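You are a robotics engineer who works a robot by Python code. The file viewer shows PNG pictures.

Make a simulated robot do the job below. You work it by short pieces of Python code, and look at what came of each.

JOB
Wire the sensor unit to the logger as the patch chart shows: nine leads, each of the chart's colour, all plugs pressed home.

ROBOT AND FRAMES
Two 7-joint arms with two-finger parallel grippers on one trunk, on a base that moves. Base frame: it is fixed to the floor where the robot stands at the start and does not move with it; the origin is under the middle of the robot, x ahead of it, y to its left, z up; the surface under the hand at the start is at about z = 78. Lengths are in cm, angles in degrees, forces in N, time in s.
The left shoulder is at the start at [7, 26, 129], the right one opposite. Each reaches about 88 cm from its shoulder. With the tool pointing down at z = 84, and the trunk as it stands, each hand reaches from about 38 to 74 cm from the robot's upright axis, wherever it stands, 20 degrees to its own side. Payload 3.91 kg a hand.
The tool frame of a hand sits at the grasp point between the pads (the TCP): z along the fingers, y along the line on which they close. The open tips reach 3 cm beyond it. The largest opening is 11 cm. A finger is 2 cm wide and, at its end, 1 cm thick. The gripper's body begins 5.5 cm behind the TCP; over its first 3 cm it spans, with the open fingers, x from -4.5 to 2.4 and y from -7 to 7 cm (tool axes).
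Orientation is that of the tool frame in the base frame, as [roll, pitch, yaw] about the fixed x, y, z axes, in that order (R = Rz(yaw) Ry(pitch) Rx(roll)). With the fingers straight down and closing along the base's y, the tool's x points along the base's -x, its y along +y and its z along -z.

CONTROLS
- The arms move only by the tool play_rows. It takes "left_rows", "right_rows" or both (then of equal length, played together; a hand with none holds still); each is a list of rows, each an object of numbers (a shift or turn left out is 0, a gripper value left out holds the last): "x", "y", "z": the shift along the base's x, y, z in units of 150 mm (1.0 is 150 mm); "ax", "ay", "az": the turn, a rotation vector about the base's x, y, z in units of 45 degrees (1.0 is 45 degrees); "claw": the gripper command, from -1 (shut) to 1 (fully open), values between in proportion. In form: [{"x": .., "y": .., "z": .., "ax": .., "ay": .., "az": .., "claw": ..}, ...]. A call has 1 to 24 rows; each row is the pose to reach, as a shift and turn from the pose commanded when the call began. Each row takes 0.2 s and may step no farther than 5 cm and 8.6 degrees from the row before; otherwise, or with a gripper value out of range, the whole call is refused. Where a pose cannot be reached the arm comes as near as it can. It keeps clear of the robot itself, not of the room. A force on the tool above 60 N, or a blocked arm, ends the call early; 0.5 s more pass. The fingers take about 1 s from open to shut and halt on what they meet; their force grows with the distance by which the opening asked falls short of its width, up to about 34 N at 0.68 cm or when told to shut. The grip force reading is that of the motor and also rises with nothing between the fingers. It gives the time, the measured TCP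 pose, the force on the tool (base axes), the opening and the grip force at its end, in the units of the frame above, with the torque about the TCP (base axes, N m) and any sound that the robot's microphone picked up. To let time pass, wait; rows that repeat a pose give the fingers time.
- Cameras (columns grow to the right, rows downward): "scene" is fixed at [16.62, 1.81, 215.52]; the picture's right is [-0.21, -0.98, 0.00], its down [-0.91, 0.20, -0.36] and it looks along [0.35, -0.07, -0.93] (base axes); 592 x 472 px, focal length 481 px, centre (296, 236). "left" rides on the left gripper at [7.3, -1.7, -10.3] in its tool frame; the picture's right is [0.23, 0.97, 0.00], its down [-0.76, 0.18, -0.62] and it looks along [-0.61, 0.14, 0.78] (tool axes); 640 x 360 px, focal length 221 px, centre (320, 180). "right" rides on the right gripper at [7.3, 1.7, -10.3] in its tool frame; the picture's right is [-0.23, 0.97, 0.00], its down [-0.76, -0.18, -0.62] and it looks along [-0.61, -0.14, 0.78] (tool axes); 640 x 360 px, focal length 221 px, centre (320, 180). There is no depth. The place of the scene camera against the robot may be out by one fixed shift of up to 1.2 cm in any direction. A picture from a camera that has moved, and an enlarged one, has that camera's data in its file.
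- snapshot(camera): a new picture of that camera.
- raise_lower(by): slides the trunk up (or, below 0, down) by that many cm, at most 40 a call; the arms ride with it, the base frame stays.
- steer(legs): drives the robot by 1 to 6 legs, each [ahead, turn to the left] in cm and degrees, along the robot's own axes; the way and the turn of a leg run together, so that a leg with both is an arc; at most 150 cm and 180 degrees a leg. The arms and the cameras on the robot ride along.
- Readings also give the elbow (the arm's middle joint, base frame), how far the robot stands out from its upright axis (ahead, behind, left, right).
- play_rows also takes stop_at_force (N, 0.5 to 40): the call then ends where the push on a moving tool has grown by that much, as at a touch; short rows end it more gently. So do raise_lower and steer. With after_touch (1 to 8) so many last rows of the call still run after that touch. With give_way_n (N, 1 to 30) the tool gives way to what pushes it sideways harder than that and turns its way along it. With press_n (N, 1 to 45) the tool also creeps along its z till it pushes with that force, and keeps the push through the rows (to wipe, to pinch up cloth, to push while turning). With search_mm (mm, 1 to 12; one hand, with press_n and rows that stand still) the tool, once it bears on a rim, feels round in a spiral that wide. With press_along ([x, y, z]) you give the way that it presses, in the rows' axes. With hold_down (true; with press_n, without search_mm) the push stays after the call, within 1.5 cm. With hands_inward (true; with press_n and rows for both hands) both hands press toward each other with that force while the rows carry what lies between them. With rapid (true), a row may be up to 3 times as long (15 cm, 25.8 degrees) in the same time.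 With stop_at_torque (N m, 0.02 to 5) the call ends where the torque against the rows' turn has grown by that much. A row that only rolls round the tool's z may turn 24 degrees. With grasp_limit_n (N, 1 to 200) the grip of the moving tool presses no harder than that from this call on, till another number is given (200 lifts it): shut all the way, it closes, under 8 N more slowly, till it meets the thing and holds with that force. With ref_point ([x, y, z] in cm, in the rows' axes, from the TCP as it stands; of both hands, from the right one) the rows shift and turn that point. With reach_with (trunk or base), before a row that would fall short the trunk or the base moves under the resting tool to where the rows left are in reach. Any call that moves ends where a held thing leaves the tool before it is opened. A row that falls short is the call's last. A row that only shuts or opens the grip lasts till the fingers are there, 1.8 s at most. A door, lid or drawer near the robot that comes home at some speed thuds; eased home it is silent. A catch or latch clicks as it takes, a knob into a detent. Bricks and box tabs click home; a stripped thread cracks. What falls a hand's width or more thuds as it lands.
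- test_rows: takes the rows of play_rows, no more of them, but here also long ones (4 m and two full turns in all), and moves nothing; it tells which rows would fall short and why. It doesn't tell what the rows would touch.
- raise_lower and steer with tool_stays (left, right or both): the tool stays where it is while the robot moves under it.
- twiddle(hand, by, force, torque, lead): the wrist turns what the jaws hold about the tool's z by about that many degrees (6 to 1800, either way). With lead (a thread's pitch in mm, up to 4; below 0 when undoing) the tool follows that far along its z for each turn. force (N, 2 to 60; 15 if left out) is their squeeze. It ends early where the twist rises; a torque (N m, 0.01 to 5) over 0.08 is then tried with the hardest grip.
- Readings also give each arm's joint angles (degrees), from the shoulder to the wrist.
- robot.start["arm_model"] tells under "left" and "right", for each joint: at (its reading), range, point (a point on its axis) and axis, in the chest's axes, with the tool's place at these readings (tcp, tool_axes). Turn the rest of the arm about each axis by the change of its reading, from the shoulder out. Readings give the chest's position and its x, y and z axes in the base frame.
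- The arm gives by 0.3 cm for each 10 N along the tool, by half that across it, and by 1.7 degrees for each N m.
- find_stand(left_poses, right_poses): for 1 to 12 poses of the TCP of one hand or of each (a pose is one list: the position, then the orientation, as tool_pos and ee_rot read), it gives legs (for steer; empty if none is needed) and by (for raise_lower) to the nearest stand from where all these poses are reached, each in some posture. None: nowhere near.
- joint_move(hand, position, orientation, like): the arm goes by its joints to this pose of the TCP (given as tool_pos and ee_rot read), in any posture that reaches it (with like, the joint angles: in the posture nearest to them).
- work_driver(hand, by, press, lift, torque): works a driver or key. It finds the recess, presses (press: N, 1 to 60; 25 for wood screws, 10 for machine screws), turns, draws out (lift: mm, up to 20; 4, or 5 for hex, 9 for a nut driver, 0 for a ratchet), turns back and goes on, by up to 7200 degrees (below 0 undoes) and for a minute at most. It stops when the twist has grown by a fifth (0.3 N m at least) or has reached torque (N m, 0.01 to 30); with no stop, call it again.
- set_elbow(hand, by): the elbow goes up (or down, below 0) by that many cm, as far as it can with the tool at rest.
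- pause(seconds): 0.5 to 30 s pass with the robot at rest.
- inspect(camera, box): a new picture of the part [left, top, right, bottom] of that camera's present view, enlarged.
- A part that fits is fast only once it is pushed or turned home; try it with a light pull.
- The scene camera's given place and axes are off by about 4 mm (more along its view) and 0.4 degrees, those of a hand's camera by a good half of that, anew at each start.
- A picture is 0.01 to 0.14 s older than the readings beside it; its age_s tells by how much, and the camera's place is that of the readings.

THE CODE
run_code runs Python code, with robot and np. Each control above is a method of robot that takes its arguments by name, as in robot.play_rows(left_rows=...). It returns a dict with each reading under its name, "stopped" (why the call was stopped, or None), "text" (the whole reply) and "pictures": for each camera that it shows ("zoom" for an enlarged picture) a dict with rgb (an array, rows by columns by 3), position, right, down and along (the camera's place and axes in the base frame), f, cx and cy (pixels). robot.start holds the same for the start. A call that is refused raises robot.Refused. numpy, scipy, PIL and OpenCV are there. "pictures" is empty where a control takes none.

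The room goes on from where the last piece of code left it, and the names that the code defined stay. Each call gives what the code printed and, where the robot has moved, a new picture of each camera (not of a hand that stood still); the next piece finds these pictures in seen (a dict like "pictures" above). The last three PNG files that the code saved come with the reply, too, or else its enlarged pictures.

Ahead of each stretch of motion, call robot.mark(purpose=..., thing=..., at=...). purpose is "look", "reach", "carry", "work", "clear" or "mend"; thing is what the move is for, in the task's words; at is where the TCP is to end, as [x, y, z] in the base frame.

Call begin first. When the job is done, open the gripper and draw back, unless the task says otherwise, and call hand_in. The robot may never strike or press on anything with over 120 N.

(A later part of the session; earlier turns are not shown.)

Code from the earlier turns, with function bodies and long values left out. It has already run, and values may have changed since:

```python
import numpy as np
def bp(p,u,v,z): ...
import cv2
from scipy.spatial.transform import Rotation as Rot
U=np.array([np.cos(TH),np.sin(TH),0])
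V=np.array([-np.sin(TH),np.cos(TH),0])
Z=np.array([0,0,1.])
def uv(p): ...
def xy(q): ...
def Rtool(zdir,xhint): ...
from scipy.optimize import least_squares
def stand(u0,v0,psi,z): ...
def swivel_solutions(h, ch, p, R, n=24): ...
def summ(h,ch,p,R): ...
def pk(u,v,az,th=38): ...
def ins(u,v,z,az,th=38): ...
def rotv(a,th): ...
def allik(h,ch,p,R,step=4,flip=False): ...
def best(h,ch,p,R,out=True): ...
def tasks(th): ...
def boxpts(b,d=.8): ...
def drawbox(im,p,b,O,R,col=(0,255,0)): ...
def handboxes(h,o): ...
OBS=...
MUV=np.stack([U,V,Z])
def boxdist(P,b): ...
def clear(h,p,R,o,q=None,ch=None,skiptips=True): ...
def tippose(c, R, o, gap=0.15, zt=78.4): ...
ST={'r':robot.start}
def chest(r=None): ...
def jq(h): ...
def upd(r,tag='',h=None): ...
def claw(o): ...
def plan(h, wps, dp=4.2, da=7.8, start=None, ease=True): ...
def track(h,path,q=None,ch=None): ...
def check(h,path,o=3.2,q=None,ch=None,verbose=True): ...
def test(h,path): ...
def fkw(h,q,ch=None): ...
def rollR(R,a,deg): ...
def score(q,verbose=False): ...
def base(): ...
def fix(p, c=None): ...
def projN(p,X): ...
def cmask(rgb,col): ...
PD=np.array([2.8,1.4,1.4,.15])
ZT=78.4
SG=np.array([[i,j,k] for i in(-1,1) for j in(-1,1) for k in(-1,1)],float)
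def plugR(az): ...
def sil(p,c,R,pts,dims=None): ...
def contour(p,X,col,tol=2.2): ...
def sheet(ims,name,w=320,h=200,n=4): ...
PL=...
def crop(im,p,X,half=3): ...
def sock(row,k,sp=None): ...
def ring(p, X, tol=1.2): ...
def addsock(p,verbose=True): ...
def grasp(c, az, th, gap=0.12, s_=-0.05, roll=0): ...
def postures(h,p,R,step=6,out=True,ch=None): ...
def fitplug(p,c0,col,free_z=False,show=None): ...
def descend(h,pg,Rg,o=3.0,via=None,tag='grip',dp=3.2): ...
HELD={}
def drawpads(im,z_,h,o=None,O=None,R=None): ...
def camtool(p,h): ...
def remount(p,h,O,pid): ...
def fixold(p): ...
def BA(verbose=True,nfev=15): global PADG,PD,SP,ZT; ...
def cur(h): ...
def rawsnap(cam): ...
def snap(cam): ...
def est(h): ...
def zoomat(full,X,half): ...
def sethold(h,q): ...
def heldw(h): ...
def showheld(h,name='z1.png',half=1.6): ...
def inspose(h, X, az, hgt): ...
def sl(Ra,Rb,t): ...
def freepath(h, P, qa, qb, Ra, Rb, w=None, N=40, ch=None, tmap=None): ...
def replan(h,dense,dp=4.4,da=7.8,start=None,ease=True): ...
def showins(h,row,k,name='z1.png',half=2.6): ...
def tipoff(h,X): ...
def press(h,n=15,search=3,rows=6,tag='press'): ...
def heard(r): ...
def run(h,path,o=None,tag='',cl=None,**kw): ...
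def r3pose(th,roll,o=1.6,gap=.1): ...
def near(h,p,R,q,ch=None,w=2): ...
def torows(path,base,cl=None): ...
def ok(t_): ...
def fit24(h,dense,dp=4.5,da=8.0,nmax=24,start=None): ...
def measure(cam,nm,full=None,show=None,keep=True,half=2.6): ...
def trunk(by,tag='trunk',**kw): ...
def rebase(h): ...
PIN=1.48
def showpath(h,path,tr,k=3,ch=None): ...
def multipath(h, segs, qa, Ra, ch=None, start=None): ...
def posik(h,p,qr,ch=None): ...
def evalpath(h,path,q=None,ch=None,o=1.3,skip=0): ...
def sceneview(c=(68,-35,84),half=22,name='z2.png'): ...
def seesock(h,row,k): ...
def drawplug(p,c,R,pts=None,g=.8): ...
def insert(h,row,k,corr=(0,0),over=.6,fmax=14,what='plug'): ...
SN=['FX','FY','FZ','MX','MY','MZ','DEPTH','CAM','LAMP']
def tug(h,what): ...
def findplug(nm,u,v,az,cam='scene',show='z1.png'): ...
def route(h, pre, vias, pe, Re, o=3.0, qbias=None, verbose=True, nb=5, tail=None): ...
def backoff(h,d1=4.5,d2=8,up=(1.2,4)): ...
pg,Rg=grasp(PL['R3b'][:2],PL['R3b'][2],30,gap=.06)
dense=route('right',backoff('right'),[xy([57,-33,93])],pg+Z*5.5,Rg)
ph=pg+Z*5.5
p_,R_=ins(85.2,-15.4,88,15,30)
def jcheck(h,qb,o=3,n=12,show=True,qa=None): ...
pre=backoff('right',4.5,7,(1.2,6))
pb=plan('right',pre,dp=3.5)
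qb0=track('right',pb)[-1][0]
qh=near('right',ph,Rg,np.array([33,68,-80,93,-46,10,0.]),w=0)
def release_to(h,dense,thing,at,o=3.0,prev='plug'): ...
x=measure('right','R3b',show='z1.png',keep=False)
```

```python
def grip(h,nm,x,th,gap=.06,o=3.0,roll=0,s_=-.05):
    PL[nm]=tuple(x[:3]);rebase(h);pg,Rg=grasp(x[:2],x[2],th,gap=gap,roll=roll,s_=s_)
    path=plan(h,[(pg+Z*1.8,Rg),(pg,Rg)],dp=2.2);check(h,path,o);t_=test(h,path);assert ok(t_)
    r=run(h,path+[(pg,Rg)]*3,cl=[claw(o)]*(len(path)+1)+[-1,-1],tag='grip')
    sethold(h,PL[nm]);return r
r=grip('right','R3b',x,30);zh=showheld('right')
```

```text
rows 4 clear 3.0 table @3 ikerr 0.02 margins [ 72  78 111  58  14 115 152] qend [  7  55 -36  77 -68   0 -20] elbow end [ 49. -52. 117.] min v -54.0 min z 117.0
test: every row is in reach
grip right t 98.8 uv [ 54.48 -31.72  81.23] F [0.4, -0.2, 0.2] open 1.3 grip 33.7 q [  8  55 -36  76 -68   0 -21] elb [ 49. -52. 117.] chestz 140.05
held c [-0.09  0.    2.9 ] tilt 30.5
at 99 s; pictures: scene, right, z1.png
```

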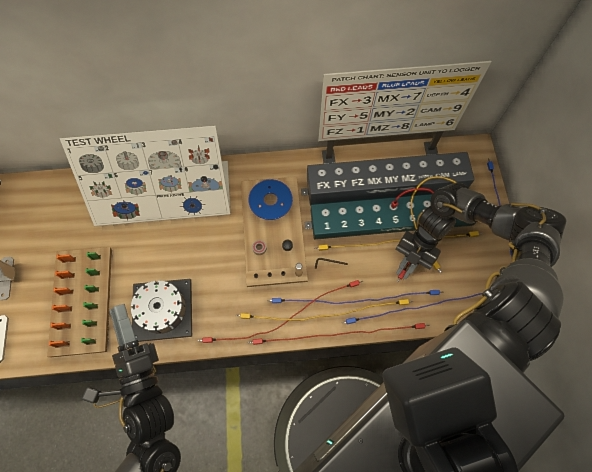

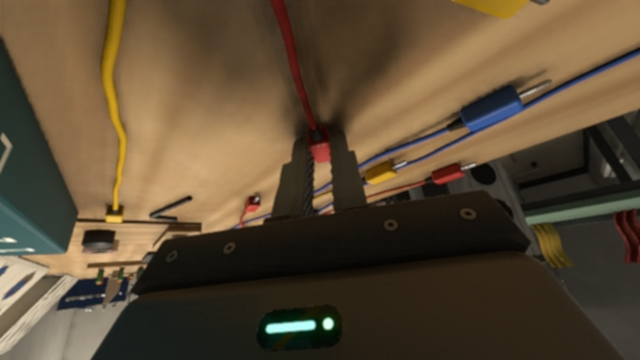

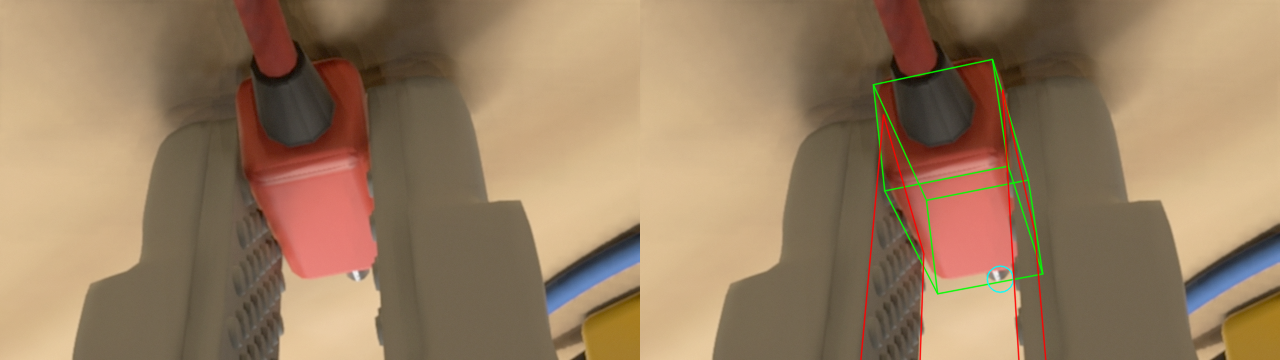

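```python
def refine(h,col,show='z1.png'):
    Fh=snap(h);O,R=Fh['O'],Fh['R'];c,Rp=HELD[h];z_=zoomat(Fh,O+R@c,1.6);pf=fix(z_)
    f=cv2.GaussianBlur(z_['rgb'].astype(np.float32),(0,0),1.0)+1;r,g,b=f[...,0],f[...,1],f[...,2]
    S={'R':(r-g)/r,'B':(b-r)/np.maximum(b,r),'Y':(g-b)/g}[col]
    L,Wd,rr=PD[0]/2,PD[1]/2,PD[3];E=[]
    # front upper edge and rear lower edge: look along the picture across each
    for sa,su,ys in((1,1,(-.35,-.25,.25,.35) if h=='right' else(-.35,-.25,.25,.35)),(-1,-1,(-.42,.42))):
        for y in ys:
            X=O+R@(c+Rp@[sa*(L-rr),y,su*(Wd-rr)]);d=X-pf['position'];d/=np.linalg.norm(d);n=np.cross(d,R[:,1]);n/=np.linalg.norm(n)
            n*=np.sign(n@(R@Rp@[sa,0,su]));ts=np.linspace(-.3,.3,61);C=projN(pf,X+n*(rr+ts[:,None]))[0]-.5
            v=cv2.remap(S,C[:,0].astype(np.float32)[None],C[:,1].astype(np.float32)[None],cv2.INTER_LINEAR)[0];dv=v[:-6]-v[6:];i=int(np.argmax(dv))
            if dv[i]>.12 and 0<i<len(dv)-1: E.append((sa,y,ts[i+3],n@(R@Rp[:,0]),n@(R@Rp[:,2])))
    print('edges',[(e[0],e[1],round(e[2],2)) for e in E])
    if len(E)>=2:
        f_=lambda x:np.r_[[(e[2]-x[0]*e[3]-x[1]*e[4]-x[2])/.03 for e in E],x[0]/.1,x[1]/.1,x[2]/.03]
        x=least_squares(f_,[0,0,0.],loss='soft_l1').x;HELD[h]=(c+Rp[:,0]*x[0]+Rp[:,2]*x[1],Rp);print('shift along %.2f up %.2f (size %.2f)'%tuple(x),'c',HELD[h][0])
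    return showheld(h,show)
zh=refine('right','R')
def carryplan(h,row,k,az,vias,lift=6,hover=1.8):
    p0,R0_=cur(h);pi_,Ri=inspose(h,sock(row,k),az,PIN+hover)
    print('seat clear',clear(h,*inspose(h,sock(row,k),az,0),1.3),uv(pi_))
    return route(h,[(p0+Z*2.5,R0_)],[xy(v) for v in vias],pi_,Ri,o=1.3),pi_,Ri
dense,pi_,Ri=carryplan('right','S',2,15,[(57,-30,92),(68,-21,97),(78,-16.5,96)])
path,kw=fit24('right',dense);tr=check('right',path,1.3);showpath('right',path,tr);print(kw)
```

```text
edges [(1, -0.35, np.float64(-0.09)), (1, -0.25, np.float64(-0.09)), (1, 0.25, np.float64(-0.07)), (1, 0.35, np.float64(-0.13)), (-1, 0.42, np.float64(0.12))]
shift along -0.05 up -0.09 (size 0.01) c [0.   0.   2.95]
seat clear (np.float64(0.38132741426359473), 'sensor') [ 82.74 -16.05  92.7 ]
turn cost 31 rows 16 margin 6 err 0.0 elbow v -56 z 118 clear 3.7 sensor [  32   49  -72   82   21  -45 -102]
joint cost 19 rows 18 margin 15 err 0.0 elbow v -58 z 111 clear 3.7 sensor [  15   39  -37   82   18  -40 -127]
joint cost 19 rows 18 margin 15 err 0.0 elbow v -58 z 112 clear 3.7 sensor [  15   40  -39   82   18  -40 -125]
joint cost 19 rows 18 margin 15 err 0.0 elbow v -58 z 112 clear 3.7 sensor [  16   41  -41   82   18  -41 -124]
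joint cost 19 rows 17 margin 15 err 0.0 elbow v -58 z 112 clear 3.7 sensor [  17   41  -43   82   19  -41 -122]
joint cost 21 rows 20 margin 15 err 0.0 elbow v -59 z 110 clear 3.7 sensor [  12   36  -31   82   17  -39 -132]
rows 17 clear 3.7 sensor @16 ikerr 0.02 margins [ 68  64 104  31  15  72  50] qend [  17   41  -43   82   19  -41 -122] elbow end [ 50. -44. 112.] min v -58.0 min z 112.0
0 [ 54.4 -31.8  83.7] z [-0.39  0.31 -0.87] x [ 0.67 -0.54 -0.5 ] [  6  57 -34  83 -69   0 -16] elb [ 50. -54. 119.] 5.0 logger
3 [ 55.7 -30.9  89.5] z [-0.3   0.28 -0.91] x [ 0.9  -0.23 -0.37] [  6  65 -33  98 -68  -4 -26] elb [ 51. -56. 123.] 9.6 wall
6 [ 58.9 -28.4  93.8] z [-0.08  0.35 -0.93] x [ 1.    0.02 -0.07] [  3  70 -29 110 -57 -12 -37] elb [ 51. -58. 126.] 7.7 wall
9 [ 65.6 -22.6  96.7] z [ 0.25  0.47 -0.85] x [0.95 0.05 0.31] [  3  67 -26 113 -42 -25 -53] elb [ 50. -57. 124.] 8.4 wall
12 [ 74.9 -17.4  96.5] z [ 0.6   0.42 -0.68] x [ 0.75 -0.02  0.66] [  7  53 -28 103 -18 -40 -84] elb [ 49. -52. 117.] 6.6 sensor
15 [ 82.1 -16.1  93.3] z [ 0.82  0.24 -0.53] x [0.52 0.1  0.85] [  16   43  -41   85   15  -42 -119] elb [ 50. -45. 113.] 4.1 sensor
16 [ 82.7 -16.   92.7] z [ 0.83  0.22 -0.51] x [0.49 0.13 0.86] [  17   41  -43   82   19  -41 -122] elb [ 50. -44. 112.] 3.7 sensor
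{}
at 99 s; pictures: z1.png
```

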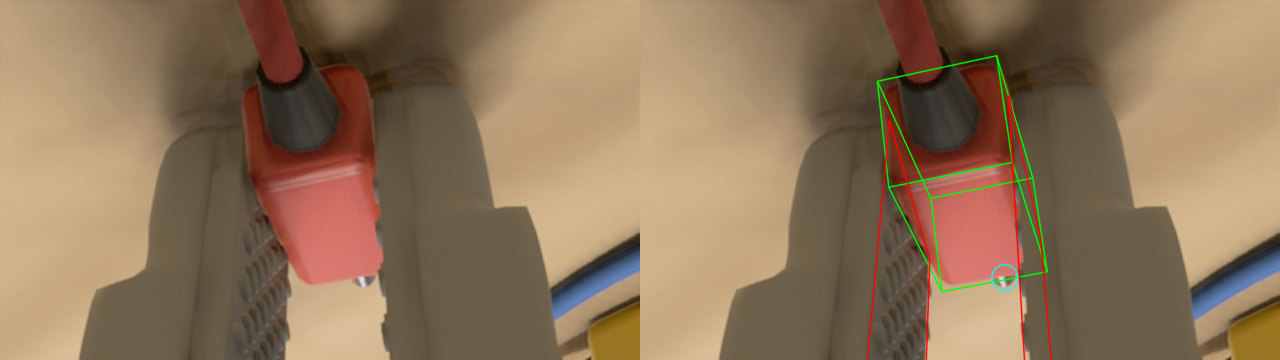

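```python
PIN=1.44
dense,pi_,Ri=carryplan('right','S',2,15,[(57,-30.5,93),(67,-27,100),(77,-19.5,99)])
def carry(h,dense,pi_,thing):
    path,kw=fit24(h,dense);check(h,path,1.3);t_=test(h,path);assert ok(t_)
    robot.mark(purpose='carry',thing=thing,at=pi_.tolist());return run(h,path,tag='carry',**kw)
r=carry('right',dense,pi_,'red lead to sensor socket FY')
sceneview((74,-30,84));D=seesock('right','S',2);z_=showins('right','S',2)
```

```text
seat clear (np.float64(0.38132741426359473), 'sensor') [ 82.74 -16.05  92.66]
turn cost 30 rows 16 margin 7 err 0.0 elbow v -57 z 116 clear 3.6 sensor [  26   47  -62   82   21  -44 -109]
joint cost 19 rows 18 margin 15 err 0.0 elbow v -60 z 111 clear 3.6 sensor [  15   39  -37   82   18  -40 -127]
joint cost 19 rows 18 margin 15 err 0.0 elbow v -60 z 111 clear 3.6 sensor [  15   40  -38   82   18  -40 -126]
joint cost 19 rows 18 margin 15 err 0.0 elbow v -60 z 112 clear 3.6 sensor [  16   40  -40   82   18  -41 -124]
joint cost 19 rows 17 margin 15 err 0.0 elbow v -60 z 112 clear 3.6 sensor [  17   41  -42   82   19  -41 -123]
joint cost 22 rows 21 margin 15 err 0.0 elbow v -60 z 110 clear 3.6 sensor [  12   36  -31   82   17  -39 -132]
rows 17 clear 3.6 sensor @16 ikerr 0.01 margins [ 63  64 105  27  15  71  49] qend [  17   41  -42   82   19  -41 -123] elbow end [ 50. -44. 112.] min v -60.0 min z 112.0
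test: every row is in reach
carry right t 102.7 uv [ 82.78 -15.85  92.66] F [0.3, -0.5, -0.5] open 1.3 grip 33.8 q [  18   42  -44   82   18  -42 -121] elb [ 50. -44. 113.] chestz 140.05
  S 3 seen - model [0.14 0.06]
  S 4 seen - model [0.15 0.11]
tip - socket [0.03 0.13 1.82] axis [-0.01 -0.01 -1.  ]
at 103 s; pictures: scene, right, z2.png, z1.png
```

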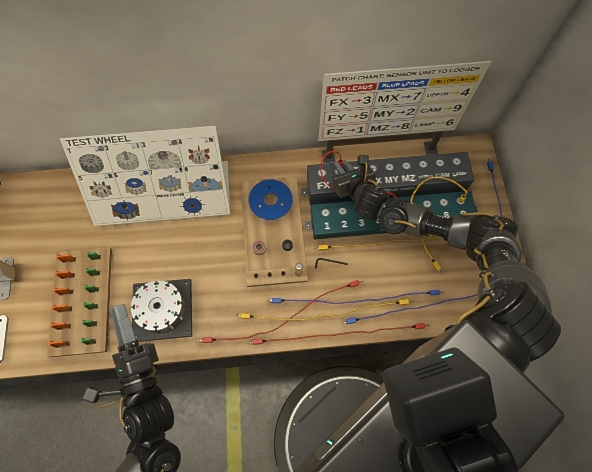

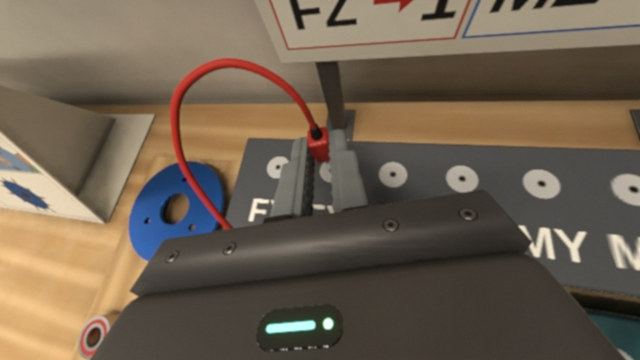

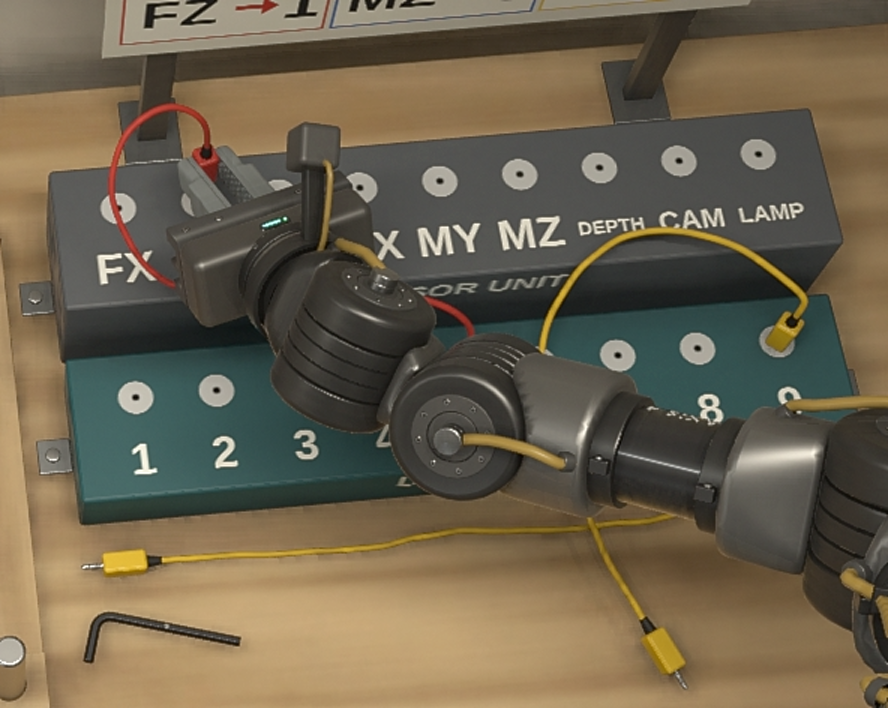

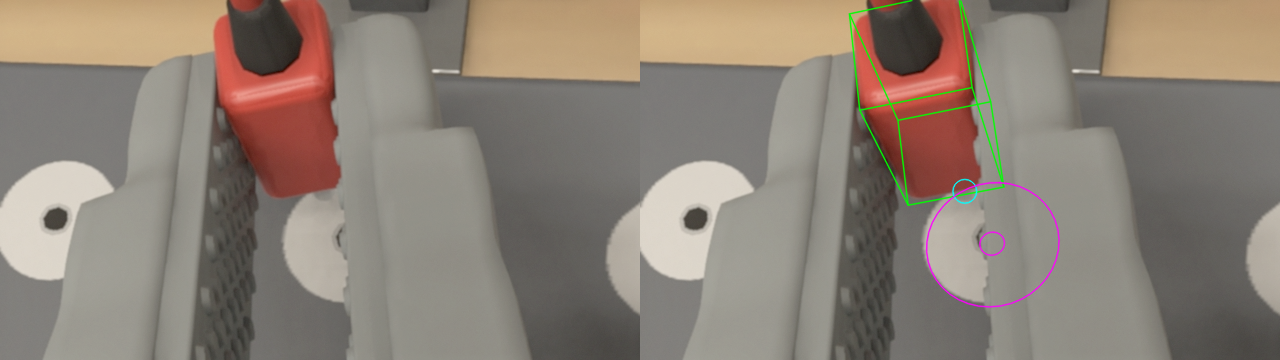

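```python
def arcfit(h,row,k,Fh=None):
    Fh=Fh or snap(h);X=sock(row,k);z_=zoomat(Fh,X,1.8);pf=fix(z_);g=cv2.GaussianBlur(z_['rgb'].astype(np.float32).min(2),(0,0),1.0);E=[]
    rs=np.linspace(.6,1.55,39)
    for a in np.radians(np.arange(0,360,6)):
        d=np.cos(a)*U+np.sin(a)*V;C=projN(pf,X+rs[:,None]*d)[0]-.5
        v=cv2.remap(g,C[:,0].astype(np.float32)[None],C[:,1].astype(np.float32)[None],cv2.INTER_LINEAR)[0];dv=(v[:-4]-v[4:])/(v[:-4]+v[4:]+1);i=int(np.argmax(dv))
        if dv[i]>.1 and 3<i<len(dv)-3:
            w=np.maximum(dv[i-2:i+3]-dv[i]*.4,0);E.append((a,(rs[i:i+5]*w).sum()/w.sum()))
    if len(E)<8: print('  rim: too little seen');return None
    E=np.array(E);P=np.stack([np.cos(E[:,0]),np.sin(E[:,0])],1)*E[:,1:]
    G=np.stack(np.meshgrid(*[np.linspace(-.35,.35,36)]*2),-1).reshape(-1,2);sc=(np.abs(np.linalg.norm(P[None]-G[:,None],axis=2)-1.085)<.025).sum(1);x=G[np.argmax(sc)]
    inl=np.abs(np.linalg.norm(P-x,axis=1)-1.085)<.04;x=least_squares(lambda x:np.linalg.norm(P[inl]-x,axis=1)-1.085,x).x
    print('  rim of',row,k,'seen - model',x,'from',inl.sum()*6,'degrees');return x if inl.sum()>=13 else None
cx=arcfit('right','S',2)
r=insert('right','S',2,corr=(cx+uv(np.mean(D,0))[:2])/2 if cx is not None else uv(np.mean(D,0))[:2],what='red plug');z_=showins('right','S',2,half=2)
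```

```text
rim of S 2 seen - model [0.08 0.07] from 138 degrees
insert right t 105.4 uv [ 82.77 -16.03  89.24] F [-1.6, -0.1, 9.7] open 1.3 grip 33.8 q [  18   39  -46   74   20  -36 -121] elb [ 50. -42. 112.] chestz 140.11
   ['heard: snap']
tip [ 0.03  0.12 -1.53] torque [0.11, -0.19, 0.06]
tip - socket [ 0.03  0.12 -1.53] axis [ 0.  0. -1.]
at 105 s; pictures: scene, right, z1.png
```

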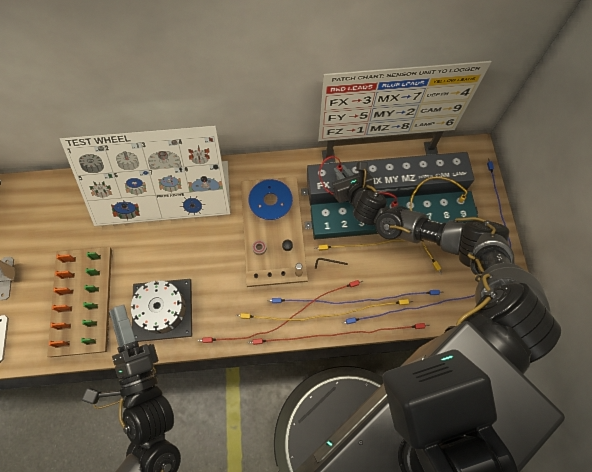

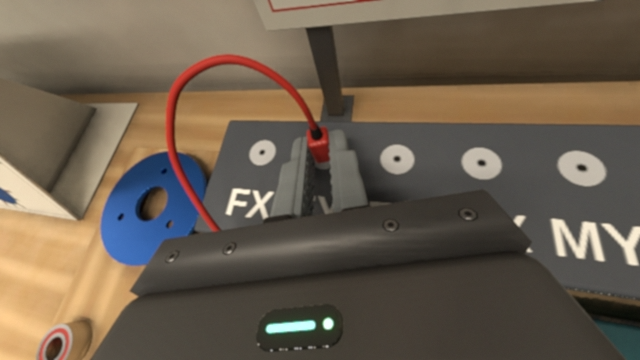

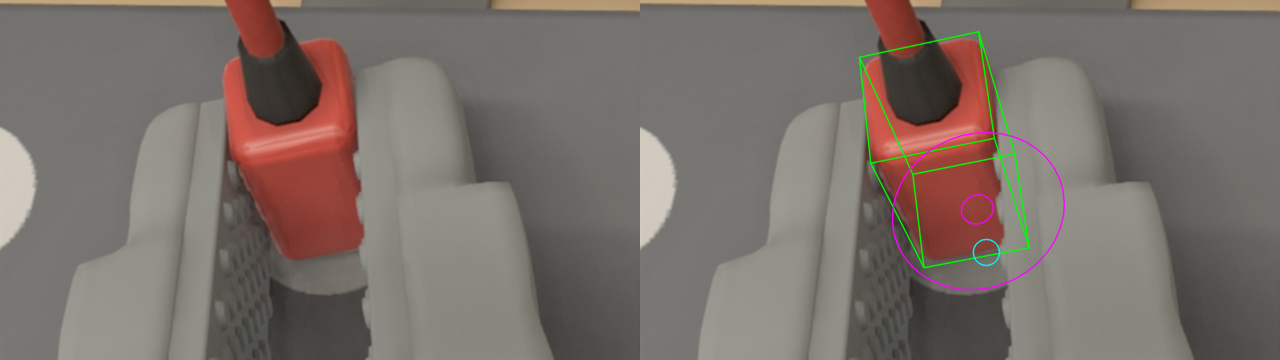

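```python
def tug(h,what):
    p0,R0_=cur(h);f=ST['r'][h+'_contact_force'][2];dz=float(np.clip((f+3.5)/20,.25,1.0));z0=est(h)[0][2]
    robot.mark(purpose='work',thing=what+': light pull',at=(p0+Z*dz).tolist())
    r=run(h,[(p0+Z*dz,R0_)]*3,tag='tug');print('  rose by %.2f'%(est(h)[0][2]-z0),'asked %.2f'%dz);return r
def plugged(row,k):
    q=uv(sock(row,k));OBS['p%s%d'%(row,k)]=((q[0]-.8,q[0]+.8),(q[1]-.8,q[1]+.8),(70,q[2]+4.3))
r=tug('right','red plug in sensor socket FY')
Fs=snap('scene');g=uv(bp(fix(Fs),437,266,78.8));findplug('Y3b',g[0],g[1],-160)
pg,Rg=grasp(PL['Y3b'][:2],PL['Y3b'][2],30,gap=.06);print(clear('right',pg,Rg,3))
dense=route('right',backoff('right',4.5,8,(1.2,4)),[xy([68,-28,99]),xy([59,-39,95])],pg+Z*5.5,Rg)
path,kw=fit24('right',dense,nmax=22);tr=check('right',path);showpath('right',path,tr);print(kw)
```

```text
tug right t 106.1 uv [ 82.81 -16.02  89.28] F [-0.5, 2.4, -1.9] open 1.3 grip 33.5 q [  18   39  -46   75   20  -36 -120] elb [ 50. -43. 112.] chestz 139.97
  rose by 0.05 asked 0.66
plug scene [  54.94  -41.45 -158.03] med res 0.038
(np.float64(1.9358713643157586), 'logger')
turn cost 44 rows 16 margin 1 err 0.0 elbow v -57 z 112 clear 6.9 pL5 [ 35  62 -72  79 -81  -4 -63]
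joint cost 49 rows 19 margin 1 err 0.0 elbow v -61 z 112 clear 4.6 wall [ 33  62 -68  79 -83  -5 -64]
joint cost 73 rows 45 margin 1 err 0.0 elbow v -53 z 102 clear 6.9 pL5 [ 54   5 104  79  83  -5  18]
rows 16 clear 2.0 sensor @0 ikerr 0.01 margins [71 65 75 27  1 54 47] qend [ 35  62 -72  79 -81  -4 -63] elbow end [ 56. -50. 124.] min v -57.0 min z 112.0
0 [ 81.1 -16.5  91. ] z [ 0.83  0.22 -0.51] x [0.49 0.13 0.86] [  16   42  -46   82   22  -40 -121] elb [ 49. -44. 112.] 2.0 sensor
3 [ 74.2 -20.3  98.2] z [ 0.75  0.21 -0.63] x [0.61 0.18 0.78] [   7   55  -38  110    6  -60 -109] elb [ 49. -53. 117.] 9.1 sensor
6 [ 68.7 -27.2  99. ] z [ 0.45  0.12 -0.88] x [0.84 0.28 0.47] [  9  61 -20 116 -71 -51 -53] elb [ 51. -54. 122.] 9.4 pL5
9 [ 62.8 -34.7  97.7] z [ 0.09  0.01 -1.  ] x [0.94 0.33 0.09] [  9  70 -24 114 -83 -28 -45] elb [ 52. -57. 126.] 8.6 wall
12 [ 58.3 -39.6  93.9] z [-0.28 -0.12 -0.95] x [ 0.89  0.34 -0.3 ] [ 28  72 -54 101 -83 -10 -52] elb [ 55. -55. 128.] 10.4 wall
15 [ 56.4 -40.9  86.8] z [-0.46 -0.19 -0.87] x [ 0.8   0.32 -0.5 ] [ 35  62 -72  79 -81  -4 -63] elb [ 56. -50. 124.] 6.9 pL5
{}
at 106 s; pictures: scene, z1.png
```

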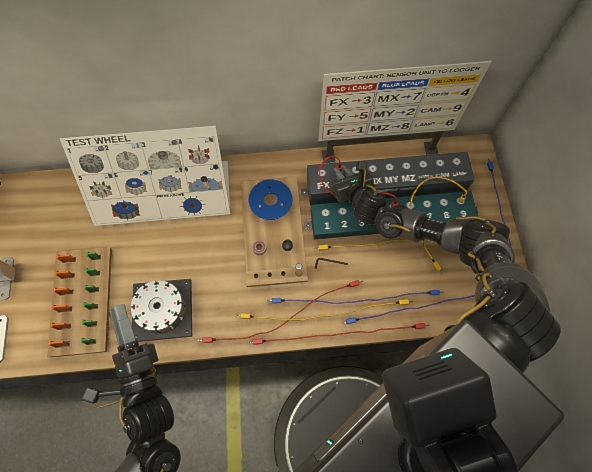

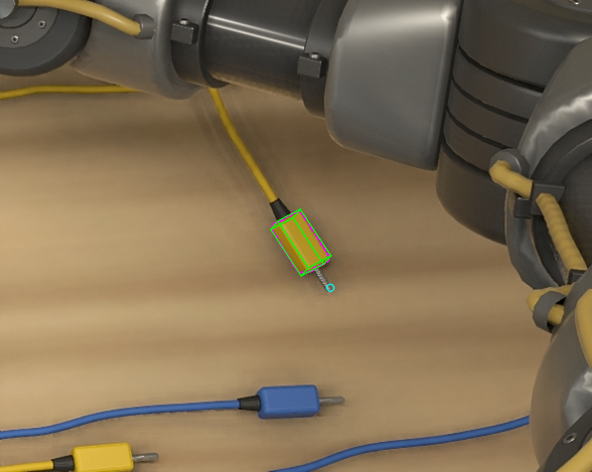

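```python
TH_=24;pg,Rg=grasp(PL['Y3b'][:2],PL['Y3b'][2],TH_,gap=.06);print(clear('right',pg,Rg,3))
for o in postures('right',pg+Z*5.5,Rg,6,out=False)[:4]: print(np.round(o[0]),np.round(o[1]),round(o[2]))
dense=route('right',backoff('right',4.5,8,(1.2,4)),[xy([68,-28,98]),xy([59,-39,93])],pg+Z*5.5,Rg)
path,kw=fit24('right',dense,nmax=22);tr=check('right',path);test('right',path+[(pg,Rg)])
```

```text
(np.float64(3.1745654591378383), 'table')
[  60.   66. -115.   91.  -57.    2.  -52.] [ 59. -49. 130.] 27
[ 69.  11. 130.  91.  55.   3.   2.] [ 60. -19. 125.] 17
[ 62.   6. 118.  89.  69.  -4.   8.] [ 57. -18. 121.] 15
[ 38.  67. -81.  88. -71.  -5. -58.] [ 56. -52. 126.] 13
turn cost 43 rows 15 margin 1 err 0.0 elbow v -57 z 112 clear 8.2 pL5 [ 23  64 -55  86 -81 -11 -62]
joint cost 47 rows 18 margin 1 err 0.0 elbow v -60 z 112 clear 4.9 wall [ 20  63 -51  85 -83 -13 -63]
rows 15 clear 2.0 sensor @0 ikerr 0.01 margins [70 65 92 28  1 55 47] qend [ 23  64 -55  86 -81 -11 -62] elbow end [ 54. -53. 123.] min v -57.0 min z 112.0
test: every row is in reach
at 106 s; pictures: scene
```

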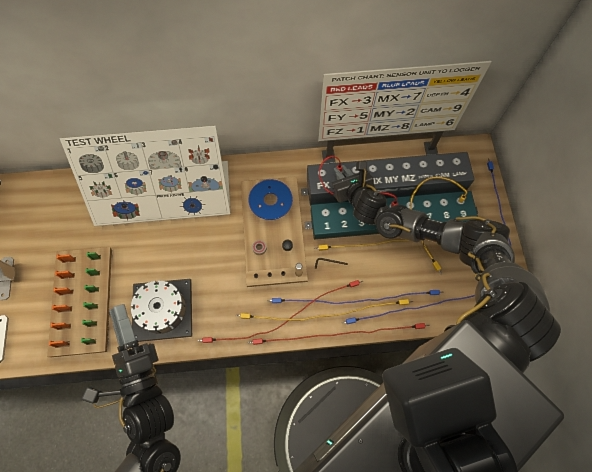

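```python
r=release_to('right',dense,'yellow lead, free plug',pg);plugged('S',2)
x=measure('right','Y3b',show='z1.png',keep=False);sceneview((74,-32,84),24)
```

```text
test: every row is in reach
next right t 109.9 uv [ 56.29 -41.09  86.91] F [0.0, 0.3, 0.5] open 2.97 grip 0.0 q [ 32  66 -70  86 -76  -7 -60] elb [ 55. -52. 125.] chestz 140.09
plug right [  54.86  -41.46 -153.34] med res 0.042
at 110 s; pictures: scene, right, z1.png, z2.png
```

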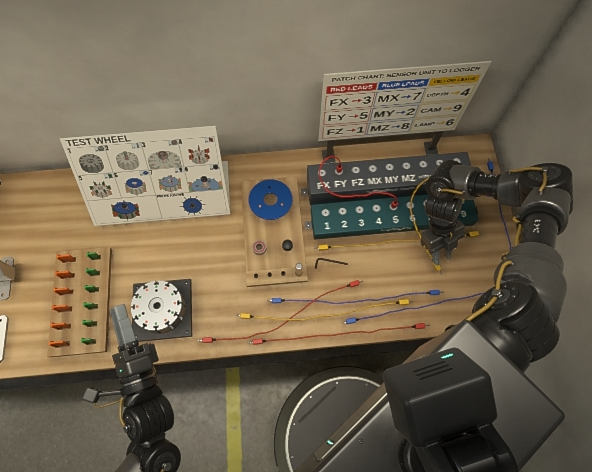

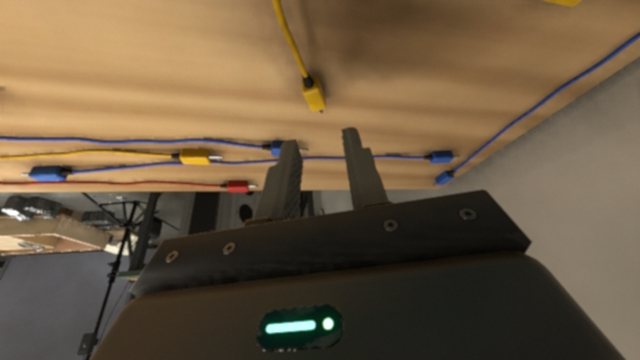

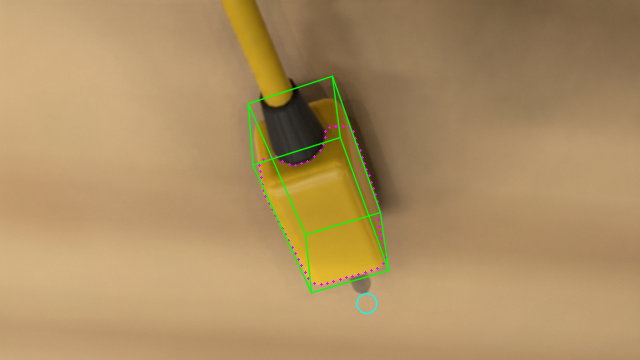

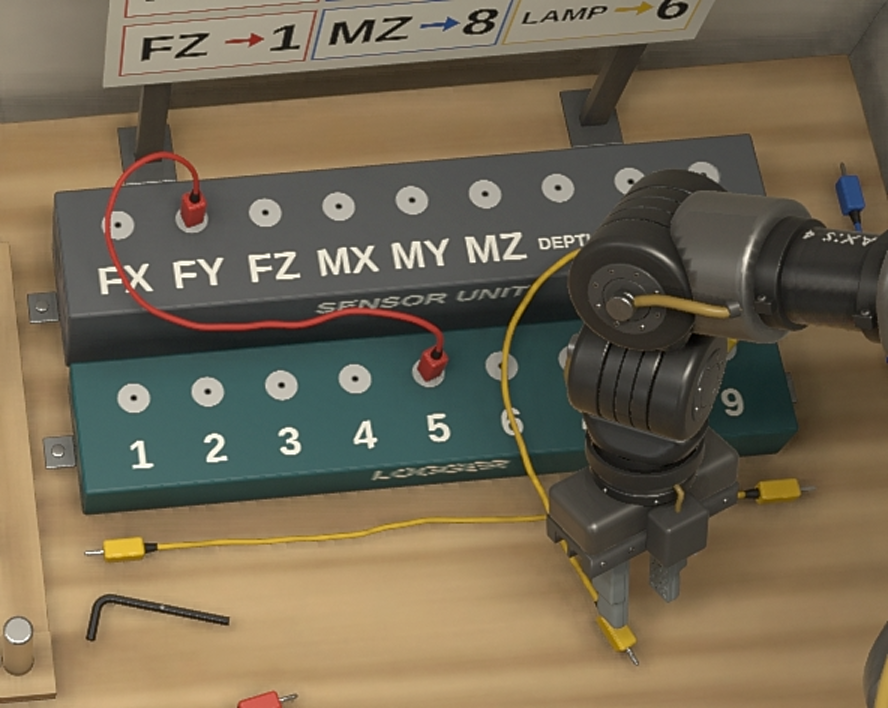

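```python
def plugpose(x):
    R=plugR(x[2])@Rot.from_euler('YX',[x[3],x[4]],degrees=True).as_matrix()   # pitch>0: pin down
    low=min(((SG*(PD[:3]/2-PD[3]))@R.T)[:,2].min()-PD[3],R[2,0]*(PD[0]/2+PIN-.175)-.175)
    return xy([x[0],x[1],ZT-low]),R
def chan(p,col):
    f=cv2.GaussianBlur(p['rgb'].astype(np.float32),(0,0),1.0)+2;r,g,b=f[...,0],f[...,1],f[...,2]
    return {'R':(r-g)/r,'B':(b-r)/np.maximum(b,r),'Y':(g-b)/g}[col]
def edgepts(p,S,c,R,rng):
    pf=fix(p);C,z=projN(pf,c+(SG*(PD[:3]/2-PD[3]))@R.T);s=pf['f']/z.mean();H=C[cv2.convexHull(C.astype(np.float32),returnPoints=False)[:,0]];ctr=H.mean(0);out=[]
    ax=projN(pf,c+np.array([-2.5,-1.35,1.35,2.8])[:,None]*R[:,0])[0]
    def dseg(q,a,b): t=np.clip((q-a)@(b-a)/((b-a)@(b-a)+1e-9),0,1);return np.linalg.norm(q-a-t*(b-a))/s
    for a,b in zip(H,np.roll(H,-1,0)):
        L=np.linalg.norm(b-a)/s
        if L<.15: continue
        n=np.array([b[1]-a[1],a[0]-b[0]]);n/=np.linalg.norm(n);n*=np.sign(n@(a-ctr))
        for t in np.linspace(0,1,max(2,int(L/.13))):
            q=a+(b-a)*t+n*PD[3]*s
            if dseg(q,ax[0],ax[1])<.42 or dseg(q,ax[2],ax[3])<.22: continue
            ts=np.arange(-rng,rng+.001,.0125);P=q+n*ts[:,None]*s-.5
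            v=cv2.remap(S,P[:,0].astype(np.float32)[None],P[:,1].astype(np.float32)[None],cv2.INTER_LINEAR,borderMode=cv2.BORDER_REPLICATE)[0];k=max(2,int(round(1.5/s/.0125)));dv=v[:-2*k]-v[2*k:];i=int(np.argmax(dv))
            if dv[i]>.08 and 0<i<len(dv)-1: out.append(q+n*ts[i+k]*s)
    return np.array(out)
def fit5(nm,cams=('right','scene'),show='z1.png',x0=None):
    x=np.array(list(PL[nm][:3])+[0,0] if x0 is None else x0,float);Zs=[]
    for c in cams:
        z_=zoomat(snap(c),plugpose(x)[0],2.6)
        if z_ is not None: Zs.append((z_,chan(z_,nm[0])))
    x=np.r_[x,0,0]
    for rng in(.4,.3,.2,.15,.15):
        E=[edgepts(p,S,plugpose(x)[0]+(xy([x[5],x[6],0]) if p['cam']=='scene' and len(cams)>1 else 0),plugpose(x)[1],rng) for p,S in Zs]
        def f(x):
            c,R=plugpose(x);r=[[x[3]/12,x[4]/15,x[5]/.12,x[6]/.12]]
            for (p,S),e in zip(Zs,E):
                if len(e)>8:
                    sc=p['cam']=='scene';q=sil(fix(p),c+(xy([x[5],x[6],0]) if sc and len(cams)>1 else 0),R,e)/(.05 if sc else .025);r.append(.5*np.sign(q)*np.sqrt(2*np.log1p(q**2/2)))
            return np.concatenate(r)
        x=min((least_squares(f,x+[0,0,0,d,0,0,0],x_scale=[.1,.1,3,3,3,.1,.1]) for d in(.5,5,-5)),key=lambda s:s.cost).x
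    c,R=plugpose(x);print(nm,'u v az pitch roll',np.round(x[:5],2),'z',round(c[2]-ZT,2),'scene off',x[5:],'res',[np.median(np.abs(sil(fix(p),c+(xy([x[5],x[6],0]) if p['cam']=='scene' and len(cams)>1 else 0),R,e))).round(3) if len(e) else None for (p,S),e in zip(Zs,E)],[len(e) for e in E])
    ims=[drawplug(p,c+(xy([x[5],x[6],0]) if p['cam']=='scene' and len(cams)>1 else 0),R,e) for (p,S),e in zip(Zs,E)];sheet(ims,show,640,400,len(ims))
    return x[:5]
x=fit5('Y3b')
```

```text
Y3b u v az pitch roll [  54.93  -41.47 -153.77   11.82    0.46] z 0.9 scene off [-0.11  0.11] res [np.float64(0.009), np.float64(0.026)] [40, 35]
at 110 s; pictures: z1.png
```

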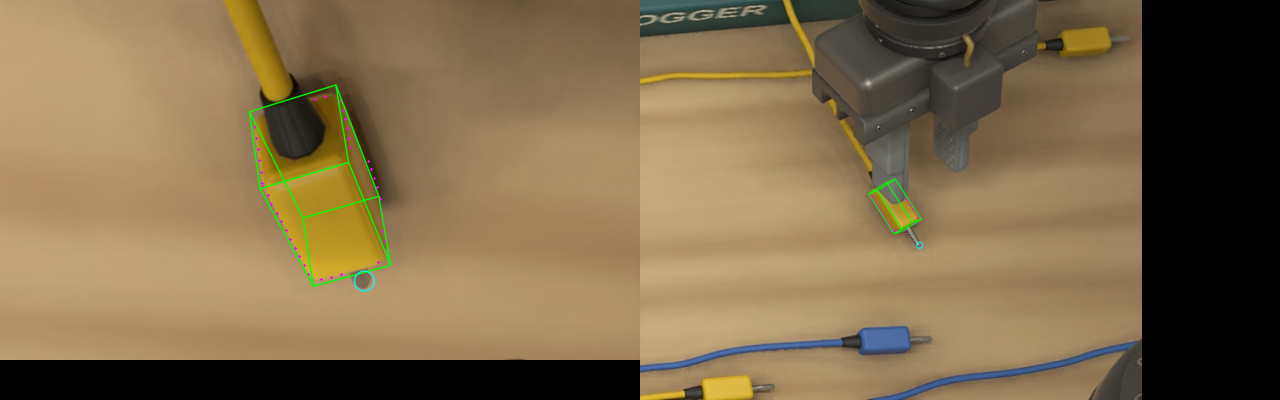

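```python
def grasp5(x,th,s_=-.05,deep=.15,gap=.05,roll=0):
    c,Rp=plugpose([x[0],x[1],x[2],x[3],0]);c[2]=plugpose(x)[0][2];a=Rp[:,0];up=Rp[:,2];t=np.radians(th)
    R=Rtool(-up*np.cos(t)+a*np.sin(t),-a)
    if roll: R=Rot.from_rotvec(a*np.radians(roll)).as_matrix()@R
    tip=c+a*s_-up*deep;low=(tip+np.array([[i,j,0] for i in(-1,1) for j in(-1.4,1.4)])@R.T)[:,2].min()
    if low<ZT+gap: tip=tip-R[:,2]*(ZT+gap-low)/-R[2,2]
    return tip-R[:,2]*3,R
def sethold5(h,x):
    p,R=est(h);cw,Rp=plugpose(x);c=R.T@(cw-p);c[1]=0;a=R.T@Rp[:,0];a[1]=0;a/=np.linalg.norm(a);up=np.cross(a,[0,1,0]);up*=np.sign(up@(R.T@Rp[:,2]))
    HELD[h]=(c,np.stack([a,np.cross(up,a),up],1));print('held c',c,'tilt',np.degrees(np.arctan2(a[2],-a[0])).round(1))
def grip5(h,x,th,o=3.0,**kw):
    rebase(h);pg,Rg=grasp5(x,th,**kw)
    path=plan(h,[(pg+Z*1.8,Rg),(pg,Rg)],dp=2.2,da=5);check(h,path,o);t_=test(h,path);assert ok(t_)
    r=run(h,path+[(pg,Rg)]*3,cl=[claw(o)]*(len(path)+1)+[-1,-1],tag='grip');sethold5(h,x);return r
r=grip5('right',x,32);zh=refine('right','Y')
```

```text
rows 4 clear 3.6 table @3 ikerr 0.01 margins [ 94  82  75  57  11 103 105] qend [ 28  62 -72  81 -66 -12 -67] elbow end [ 55. -51. 123.] min v -52.0 min z 123.0
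test: every row is in reach
grip right t 112.0 uv [ 55.92 -40.84  81.57] F [0.6, -0.2, 0.0] open 1.28 grip 33.9 q [ 28  62 -72  81 -66 -12 -68] elb [ 55. -51. 122.] chestz 140.08
held c [-0.16  0.    2.82] tilt 32.3
edges [(1, -0.35, np.float64(0.01)), (1, -0.25, np.float64(0.01)), (1, 0.25, np.float64(0.02)), (1, 0.35, np.float64(-0.21)), (-1, 0.42, np.float64(-0.03))]
shift along 0.01 up 0.01 (size -0.01) c [-0.17  0.    2.82]
at 112 s; pictures: scene, right, z1.png
```

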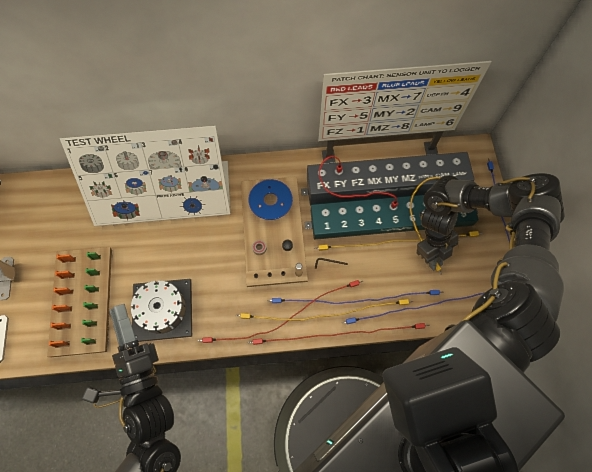

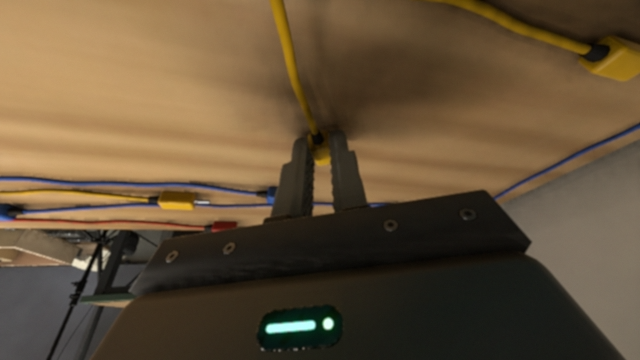

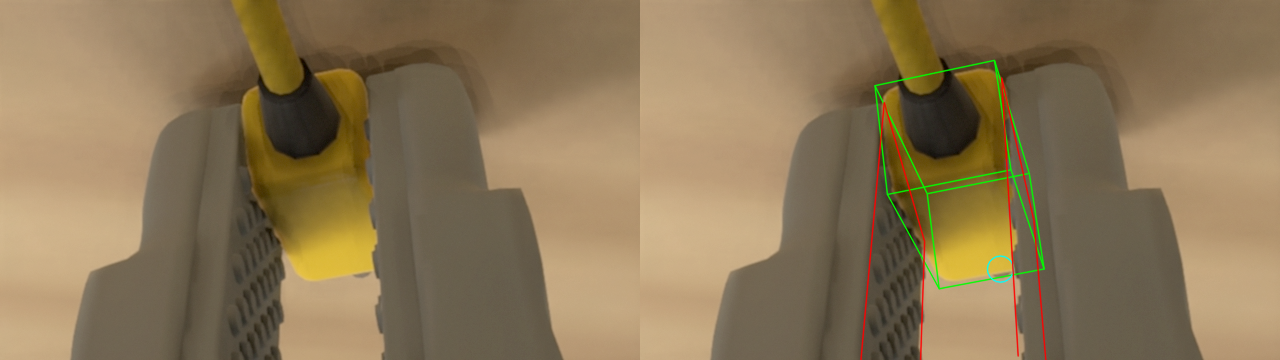

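```python
dense,pi_,Ri=carryplan('right','S',8,-5,[(58,-46,91),(66,-56,97),(77,-56,98)])
r=carry('right',dense,pi_,'yellow lead to sensor socket CAM')
sceneview((74,-45,84));D=seesock('right','S',8);cx=arcfit('right','S',8);z_=showins('right','S',8)
```

```text
seat clear (np.float64(0.4754450022142862), 'sensor') [ 82.9  -46.28  92.81]
turn cost 21 rows 14 margin 15 err 0.0 elbow v -62 z 124 clear 3.2 wall [ 19  73 -76  82  22 -40 -73]
joint cost 21 rows 14 margin 15 err 0.0 elbow v -62 z 124 clear 3.4 wall [ 19  73 -76  82  22 -40 -73]
joint cost 22 rows 15 margin 15 err 0.0 elbow v -62 z 124 clear 3.5 wall [ 18  73 -75  82  22 -40 -73]
joint cost 23 rows 17 margin 15 err 0.0 elbow v -62 z 124 clear 3.6 wall [ 17  73 -73  82  22 -40 -74]
joint cost 24 rows 18 margin 15 err 0.0 elbow v -62 z 124 clear 3.7 sensor [ 17  73 -73  82  22 -40 -74]
joint cost 24 rows 19 margin 15 err 0.0 elbow v -61 z 124 clear 3.7 sensor [ 17  73 -73  82  22 -40 -74]
rows 14 clear 3.4 wall @6 ikerr 0.01 margins [84 50 71 38 15 75 98] qend [ 19  73 -76  82  22 -40 -73] elbow end [ 52. -57. 127.] min v -62.0 min z 124.0
test: every row is in reach
carry right t 115.2 uv [ 83.13 -46.01  92.77] F [-0.9, -0.3, -0.4] open 1.28 grip 34.2 q [ 20  73 -76  82  21 -40 -73] elb [ 53. -57. 127.] chestz 140.17
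  S 9 seen - model [ 0.12 -0.04]
  S 6 seen - model [ 0.08 -0.08]
  rim of S 8 seen - model [ 0.09 -0.02] from 120 degrees
tip - socket [0.06 0.14 1.76] axis [-0.01 -0.   -1.  ]
at 116 s; pictures: scene, right, z2.png, z1.png
```

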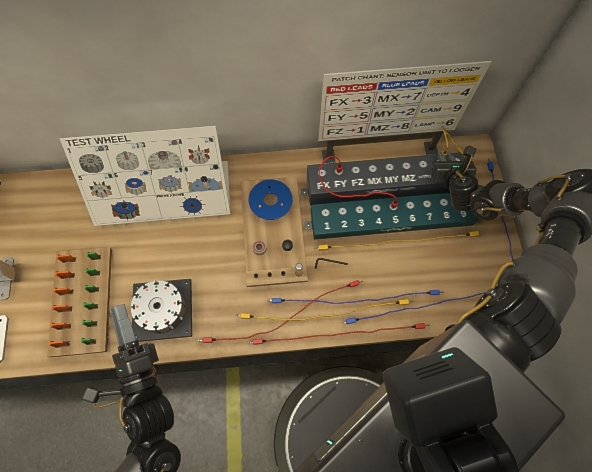

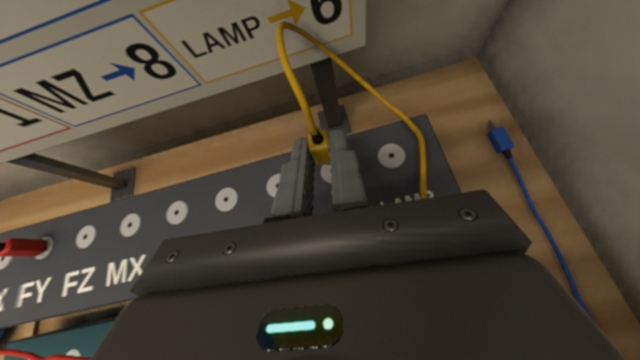

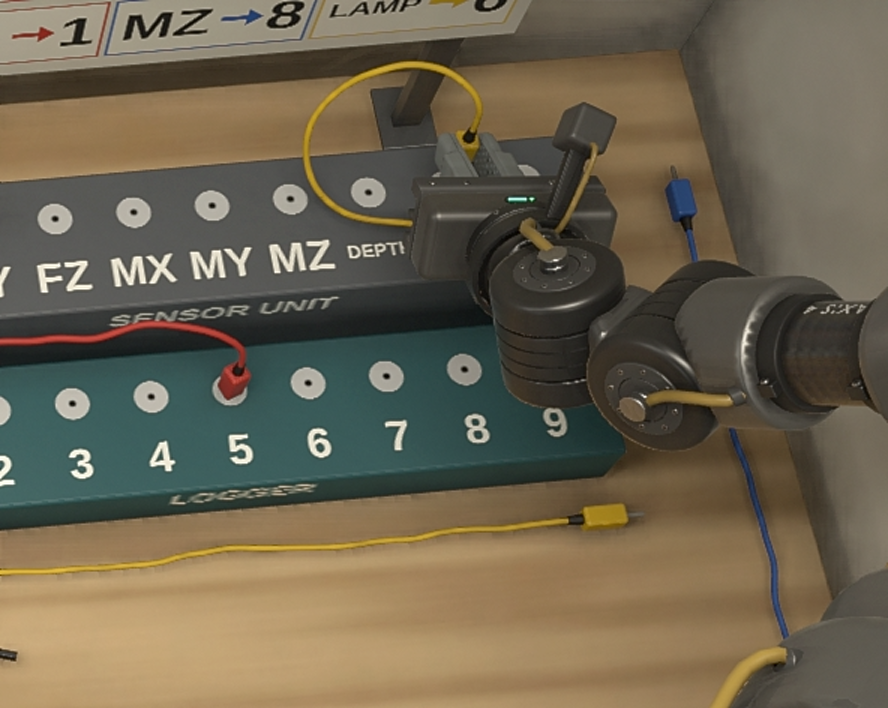

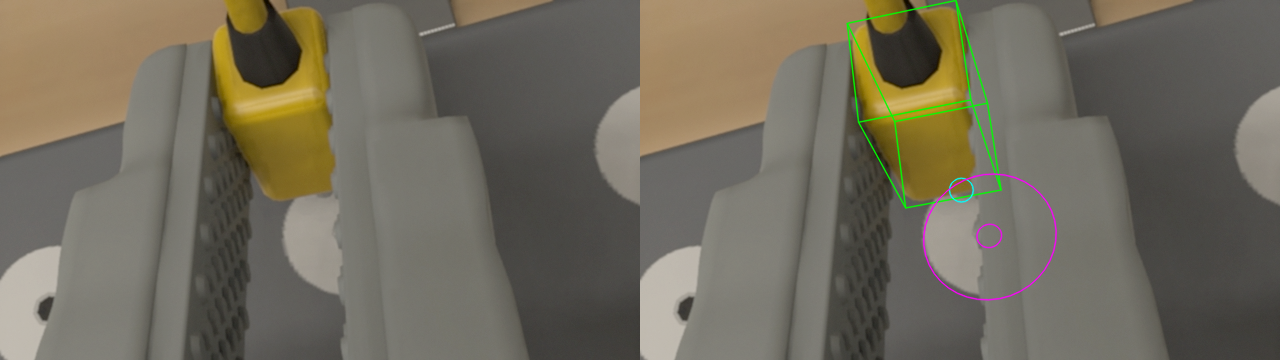

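```python
def corr_of(cx,D):
    L=([cx] if cx is not None else [])+([uv(np.median(D,0))[:2]] if len(D) else []);return np.mean(L,0) if L else np.zeros(2)
def seat(h,row,k,what,corr):
    r=insert(h,row,k,corr=corr,what=what)
    if any('snap' in x for x in heard(r)): tug(h,what+' in %s%d'%(row,k) if False else what+' in '+('logger socket %d'%k if row=='L' else 'sensor socket '+SN[k-1]));return True
    print('NO SNAP');return False
print(seat('right','S',8,'yellow plug',corr_of(cx,D)));z_=showins('right','S',8,half=2);sceneview((66,-42,84),26)
```

```text
insert right t 118.7 uv [ 82.96 -46.2   89.64] F [-1.0, -0.3, 13.1] open 1.28 grip 33.6 q [ 18  68 -77  74  24 -37 -73] elb [ 52. -55. 124.] chestz 140.2
   ['heard: snap']
  off target by [0.03 0.26 0.62] 0.4
tip [ 0.1   0.05 -1.34] torque [-0.03, -0.17, -0.04]
tug right t 119.5 uv [ 83.01 -46.23  89.68] F [0.6, 1.1, -1.8] open 1.28 grip 34.1 q [ 18  69 -77  75  23 -37 -73] elb [ 53. -56. 125.] chestz 140.29
  rose by 0.09 asked 0.83
True
tip - socket [ 0.05 -0.03 -1.29] axis [-0.01  0.   -1.  ]
at 119 s; pictures: scene, right, z1.png, z2.png
```

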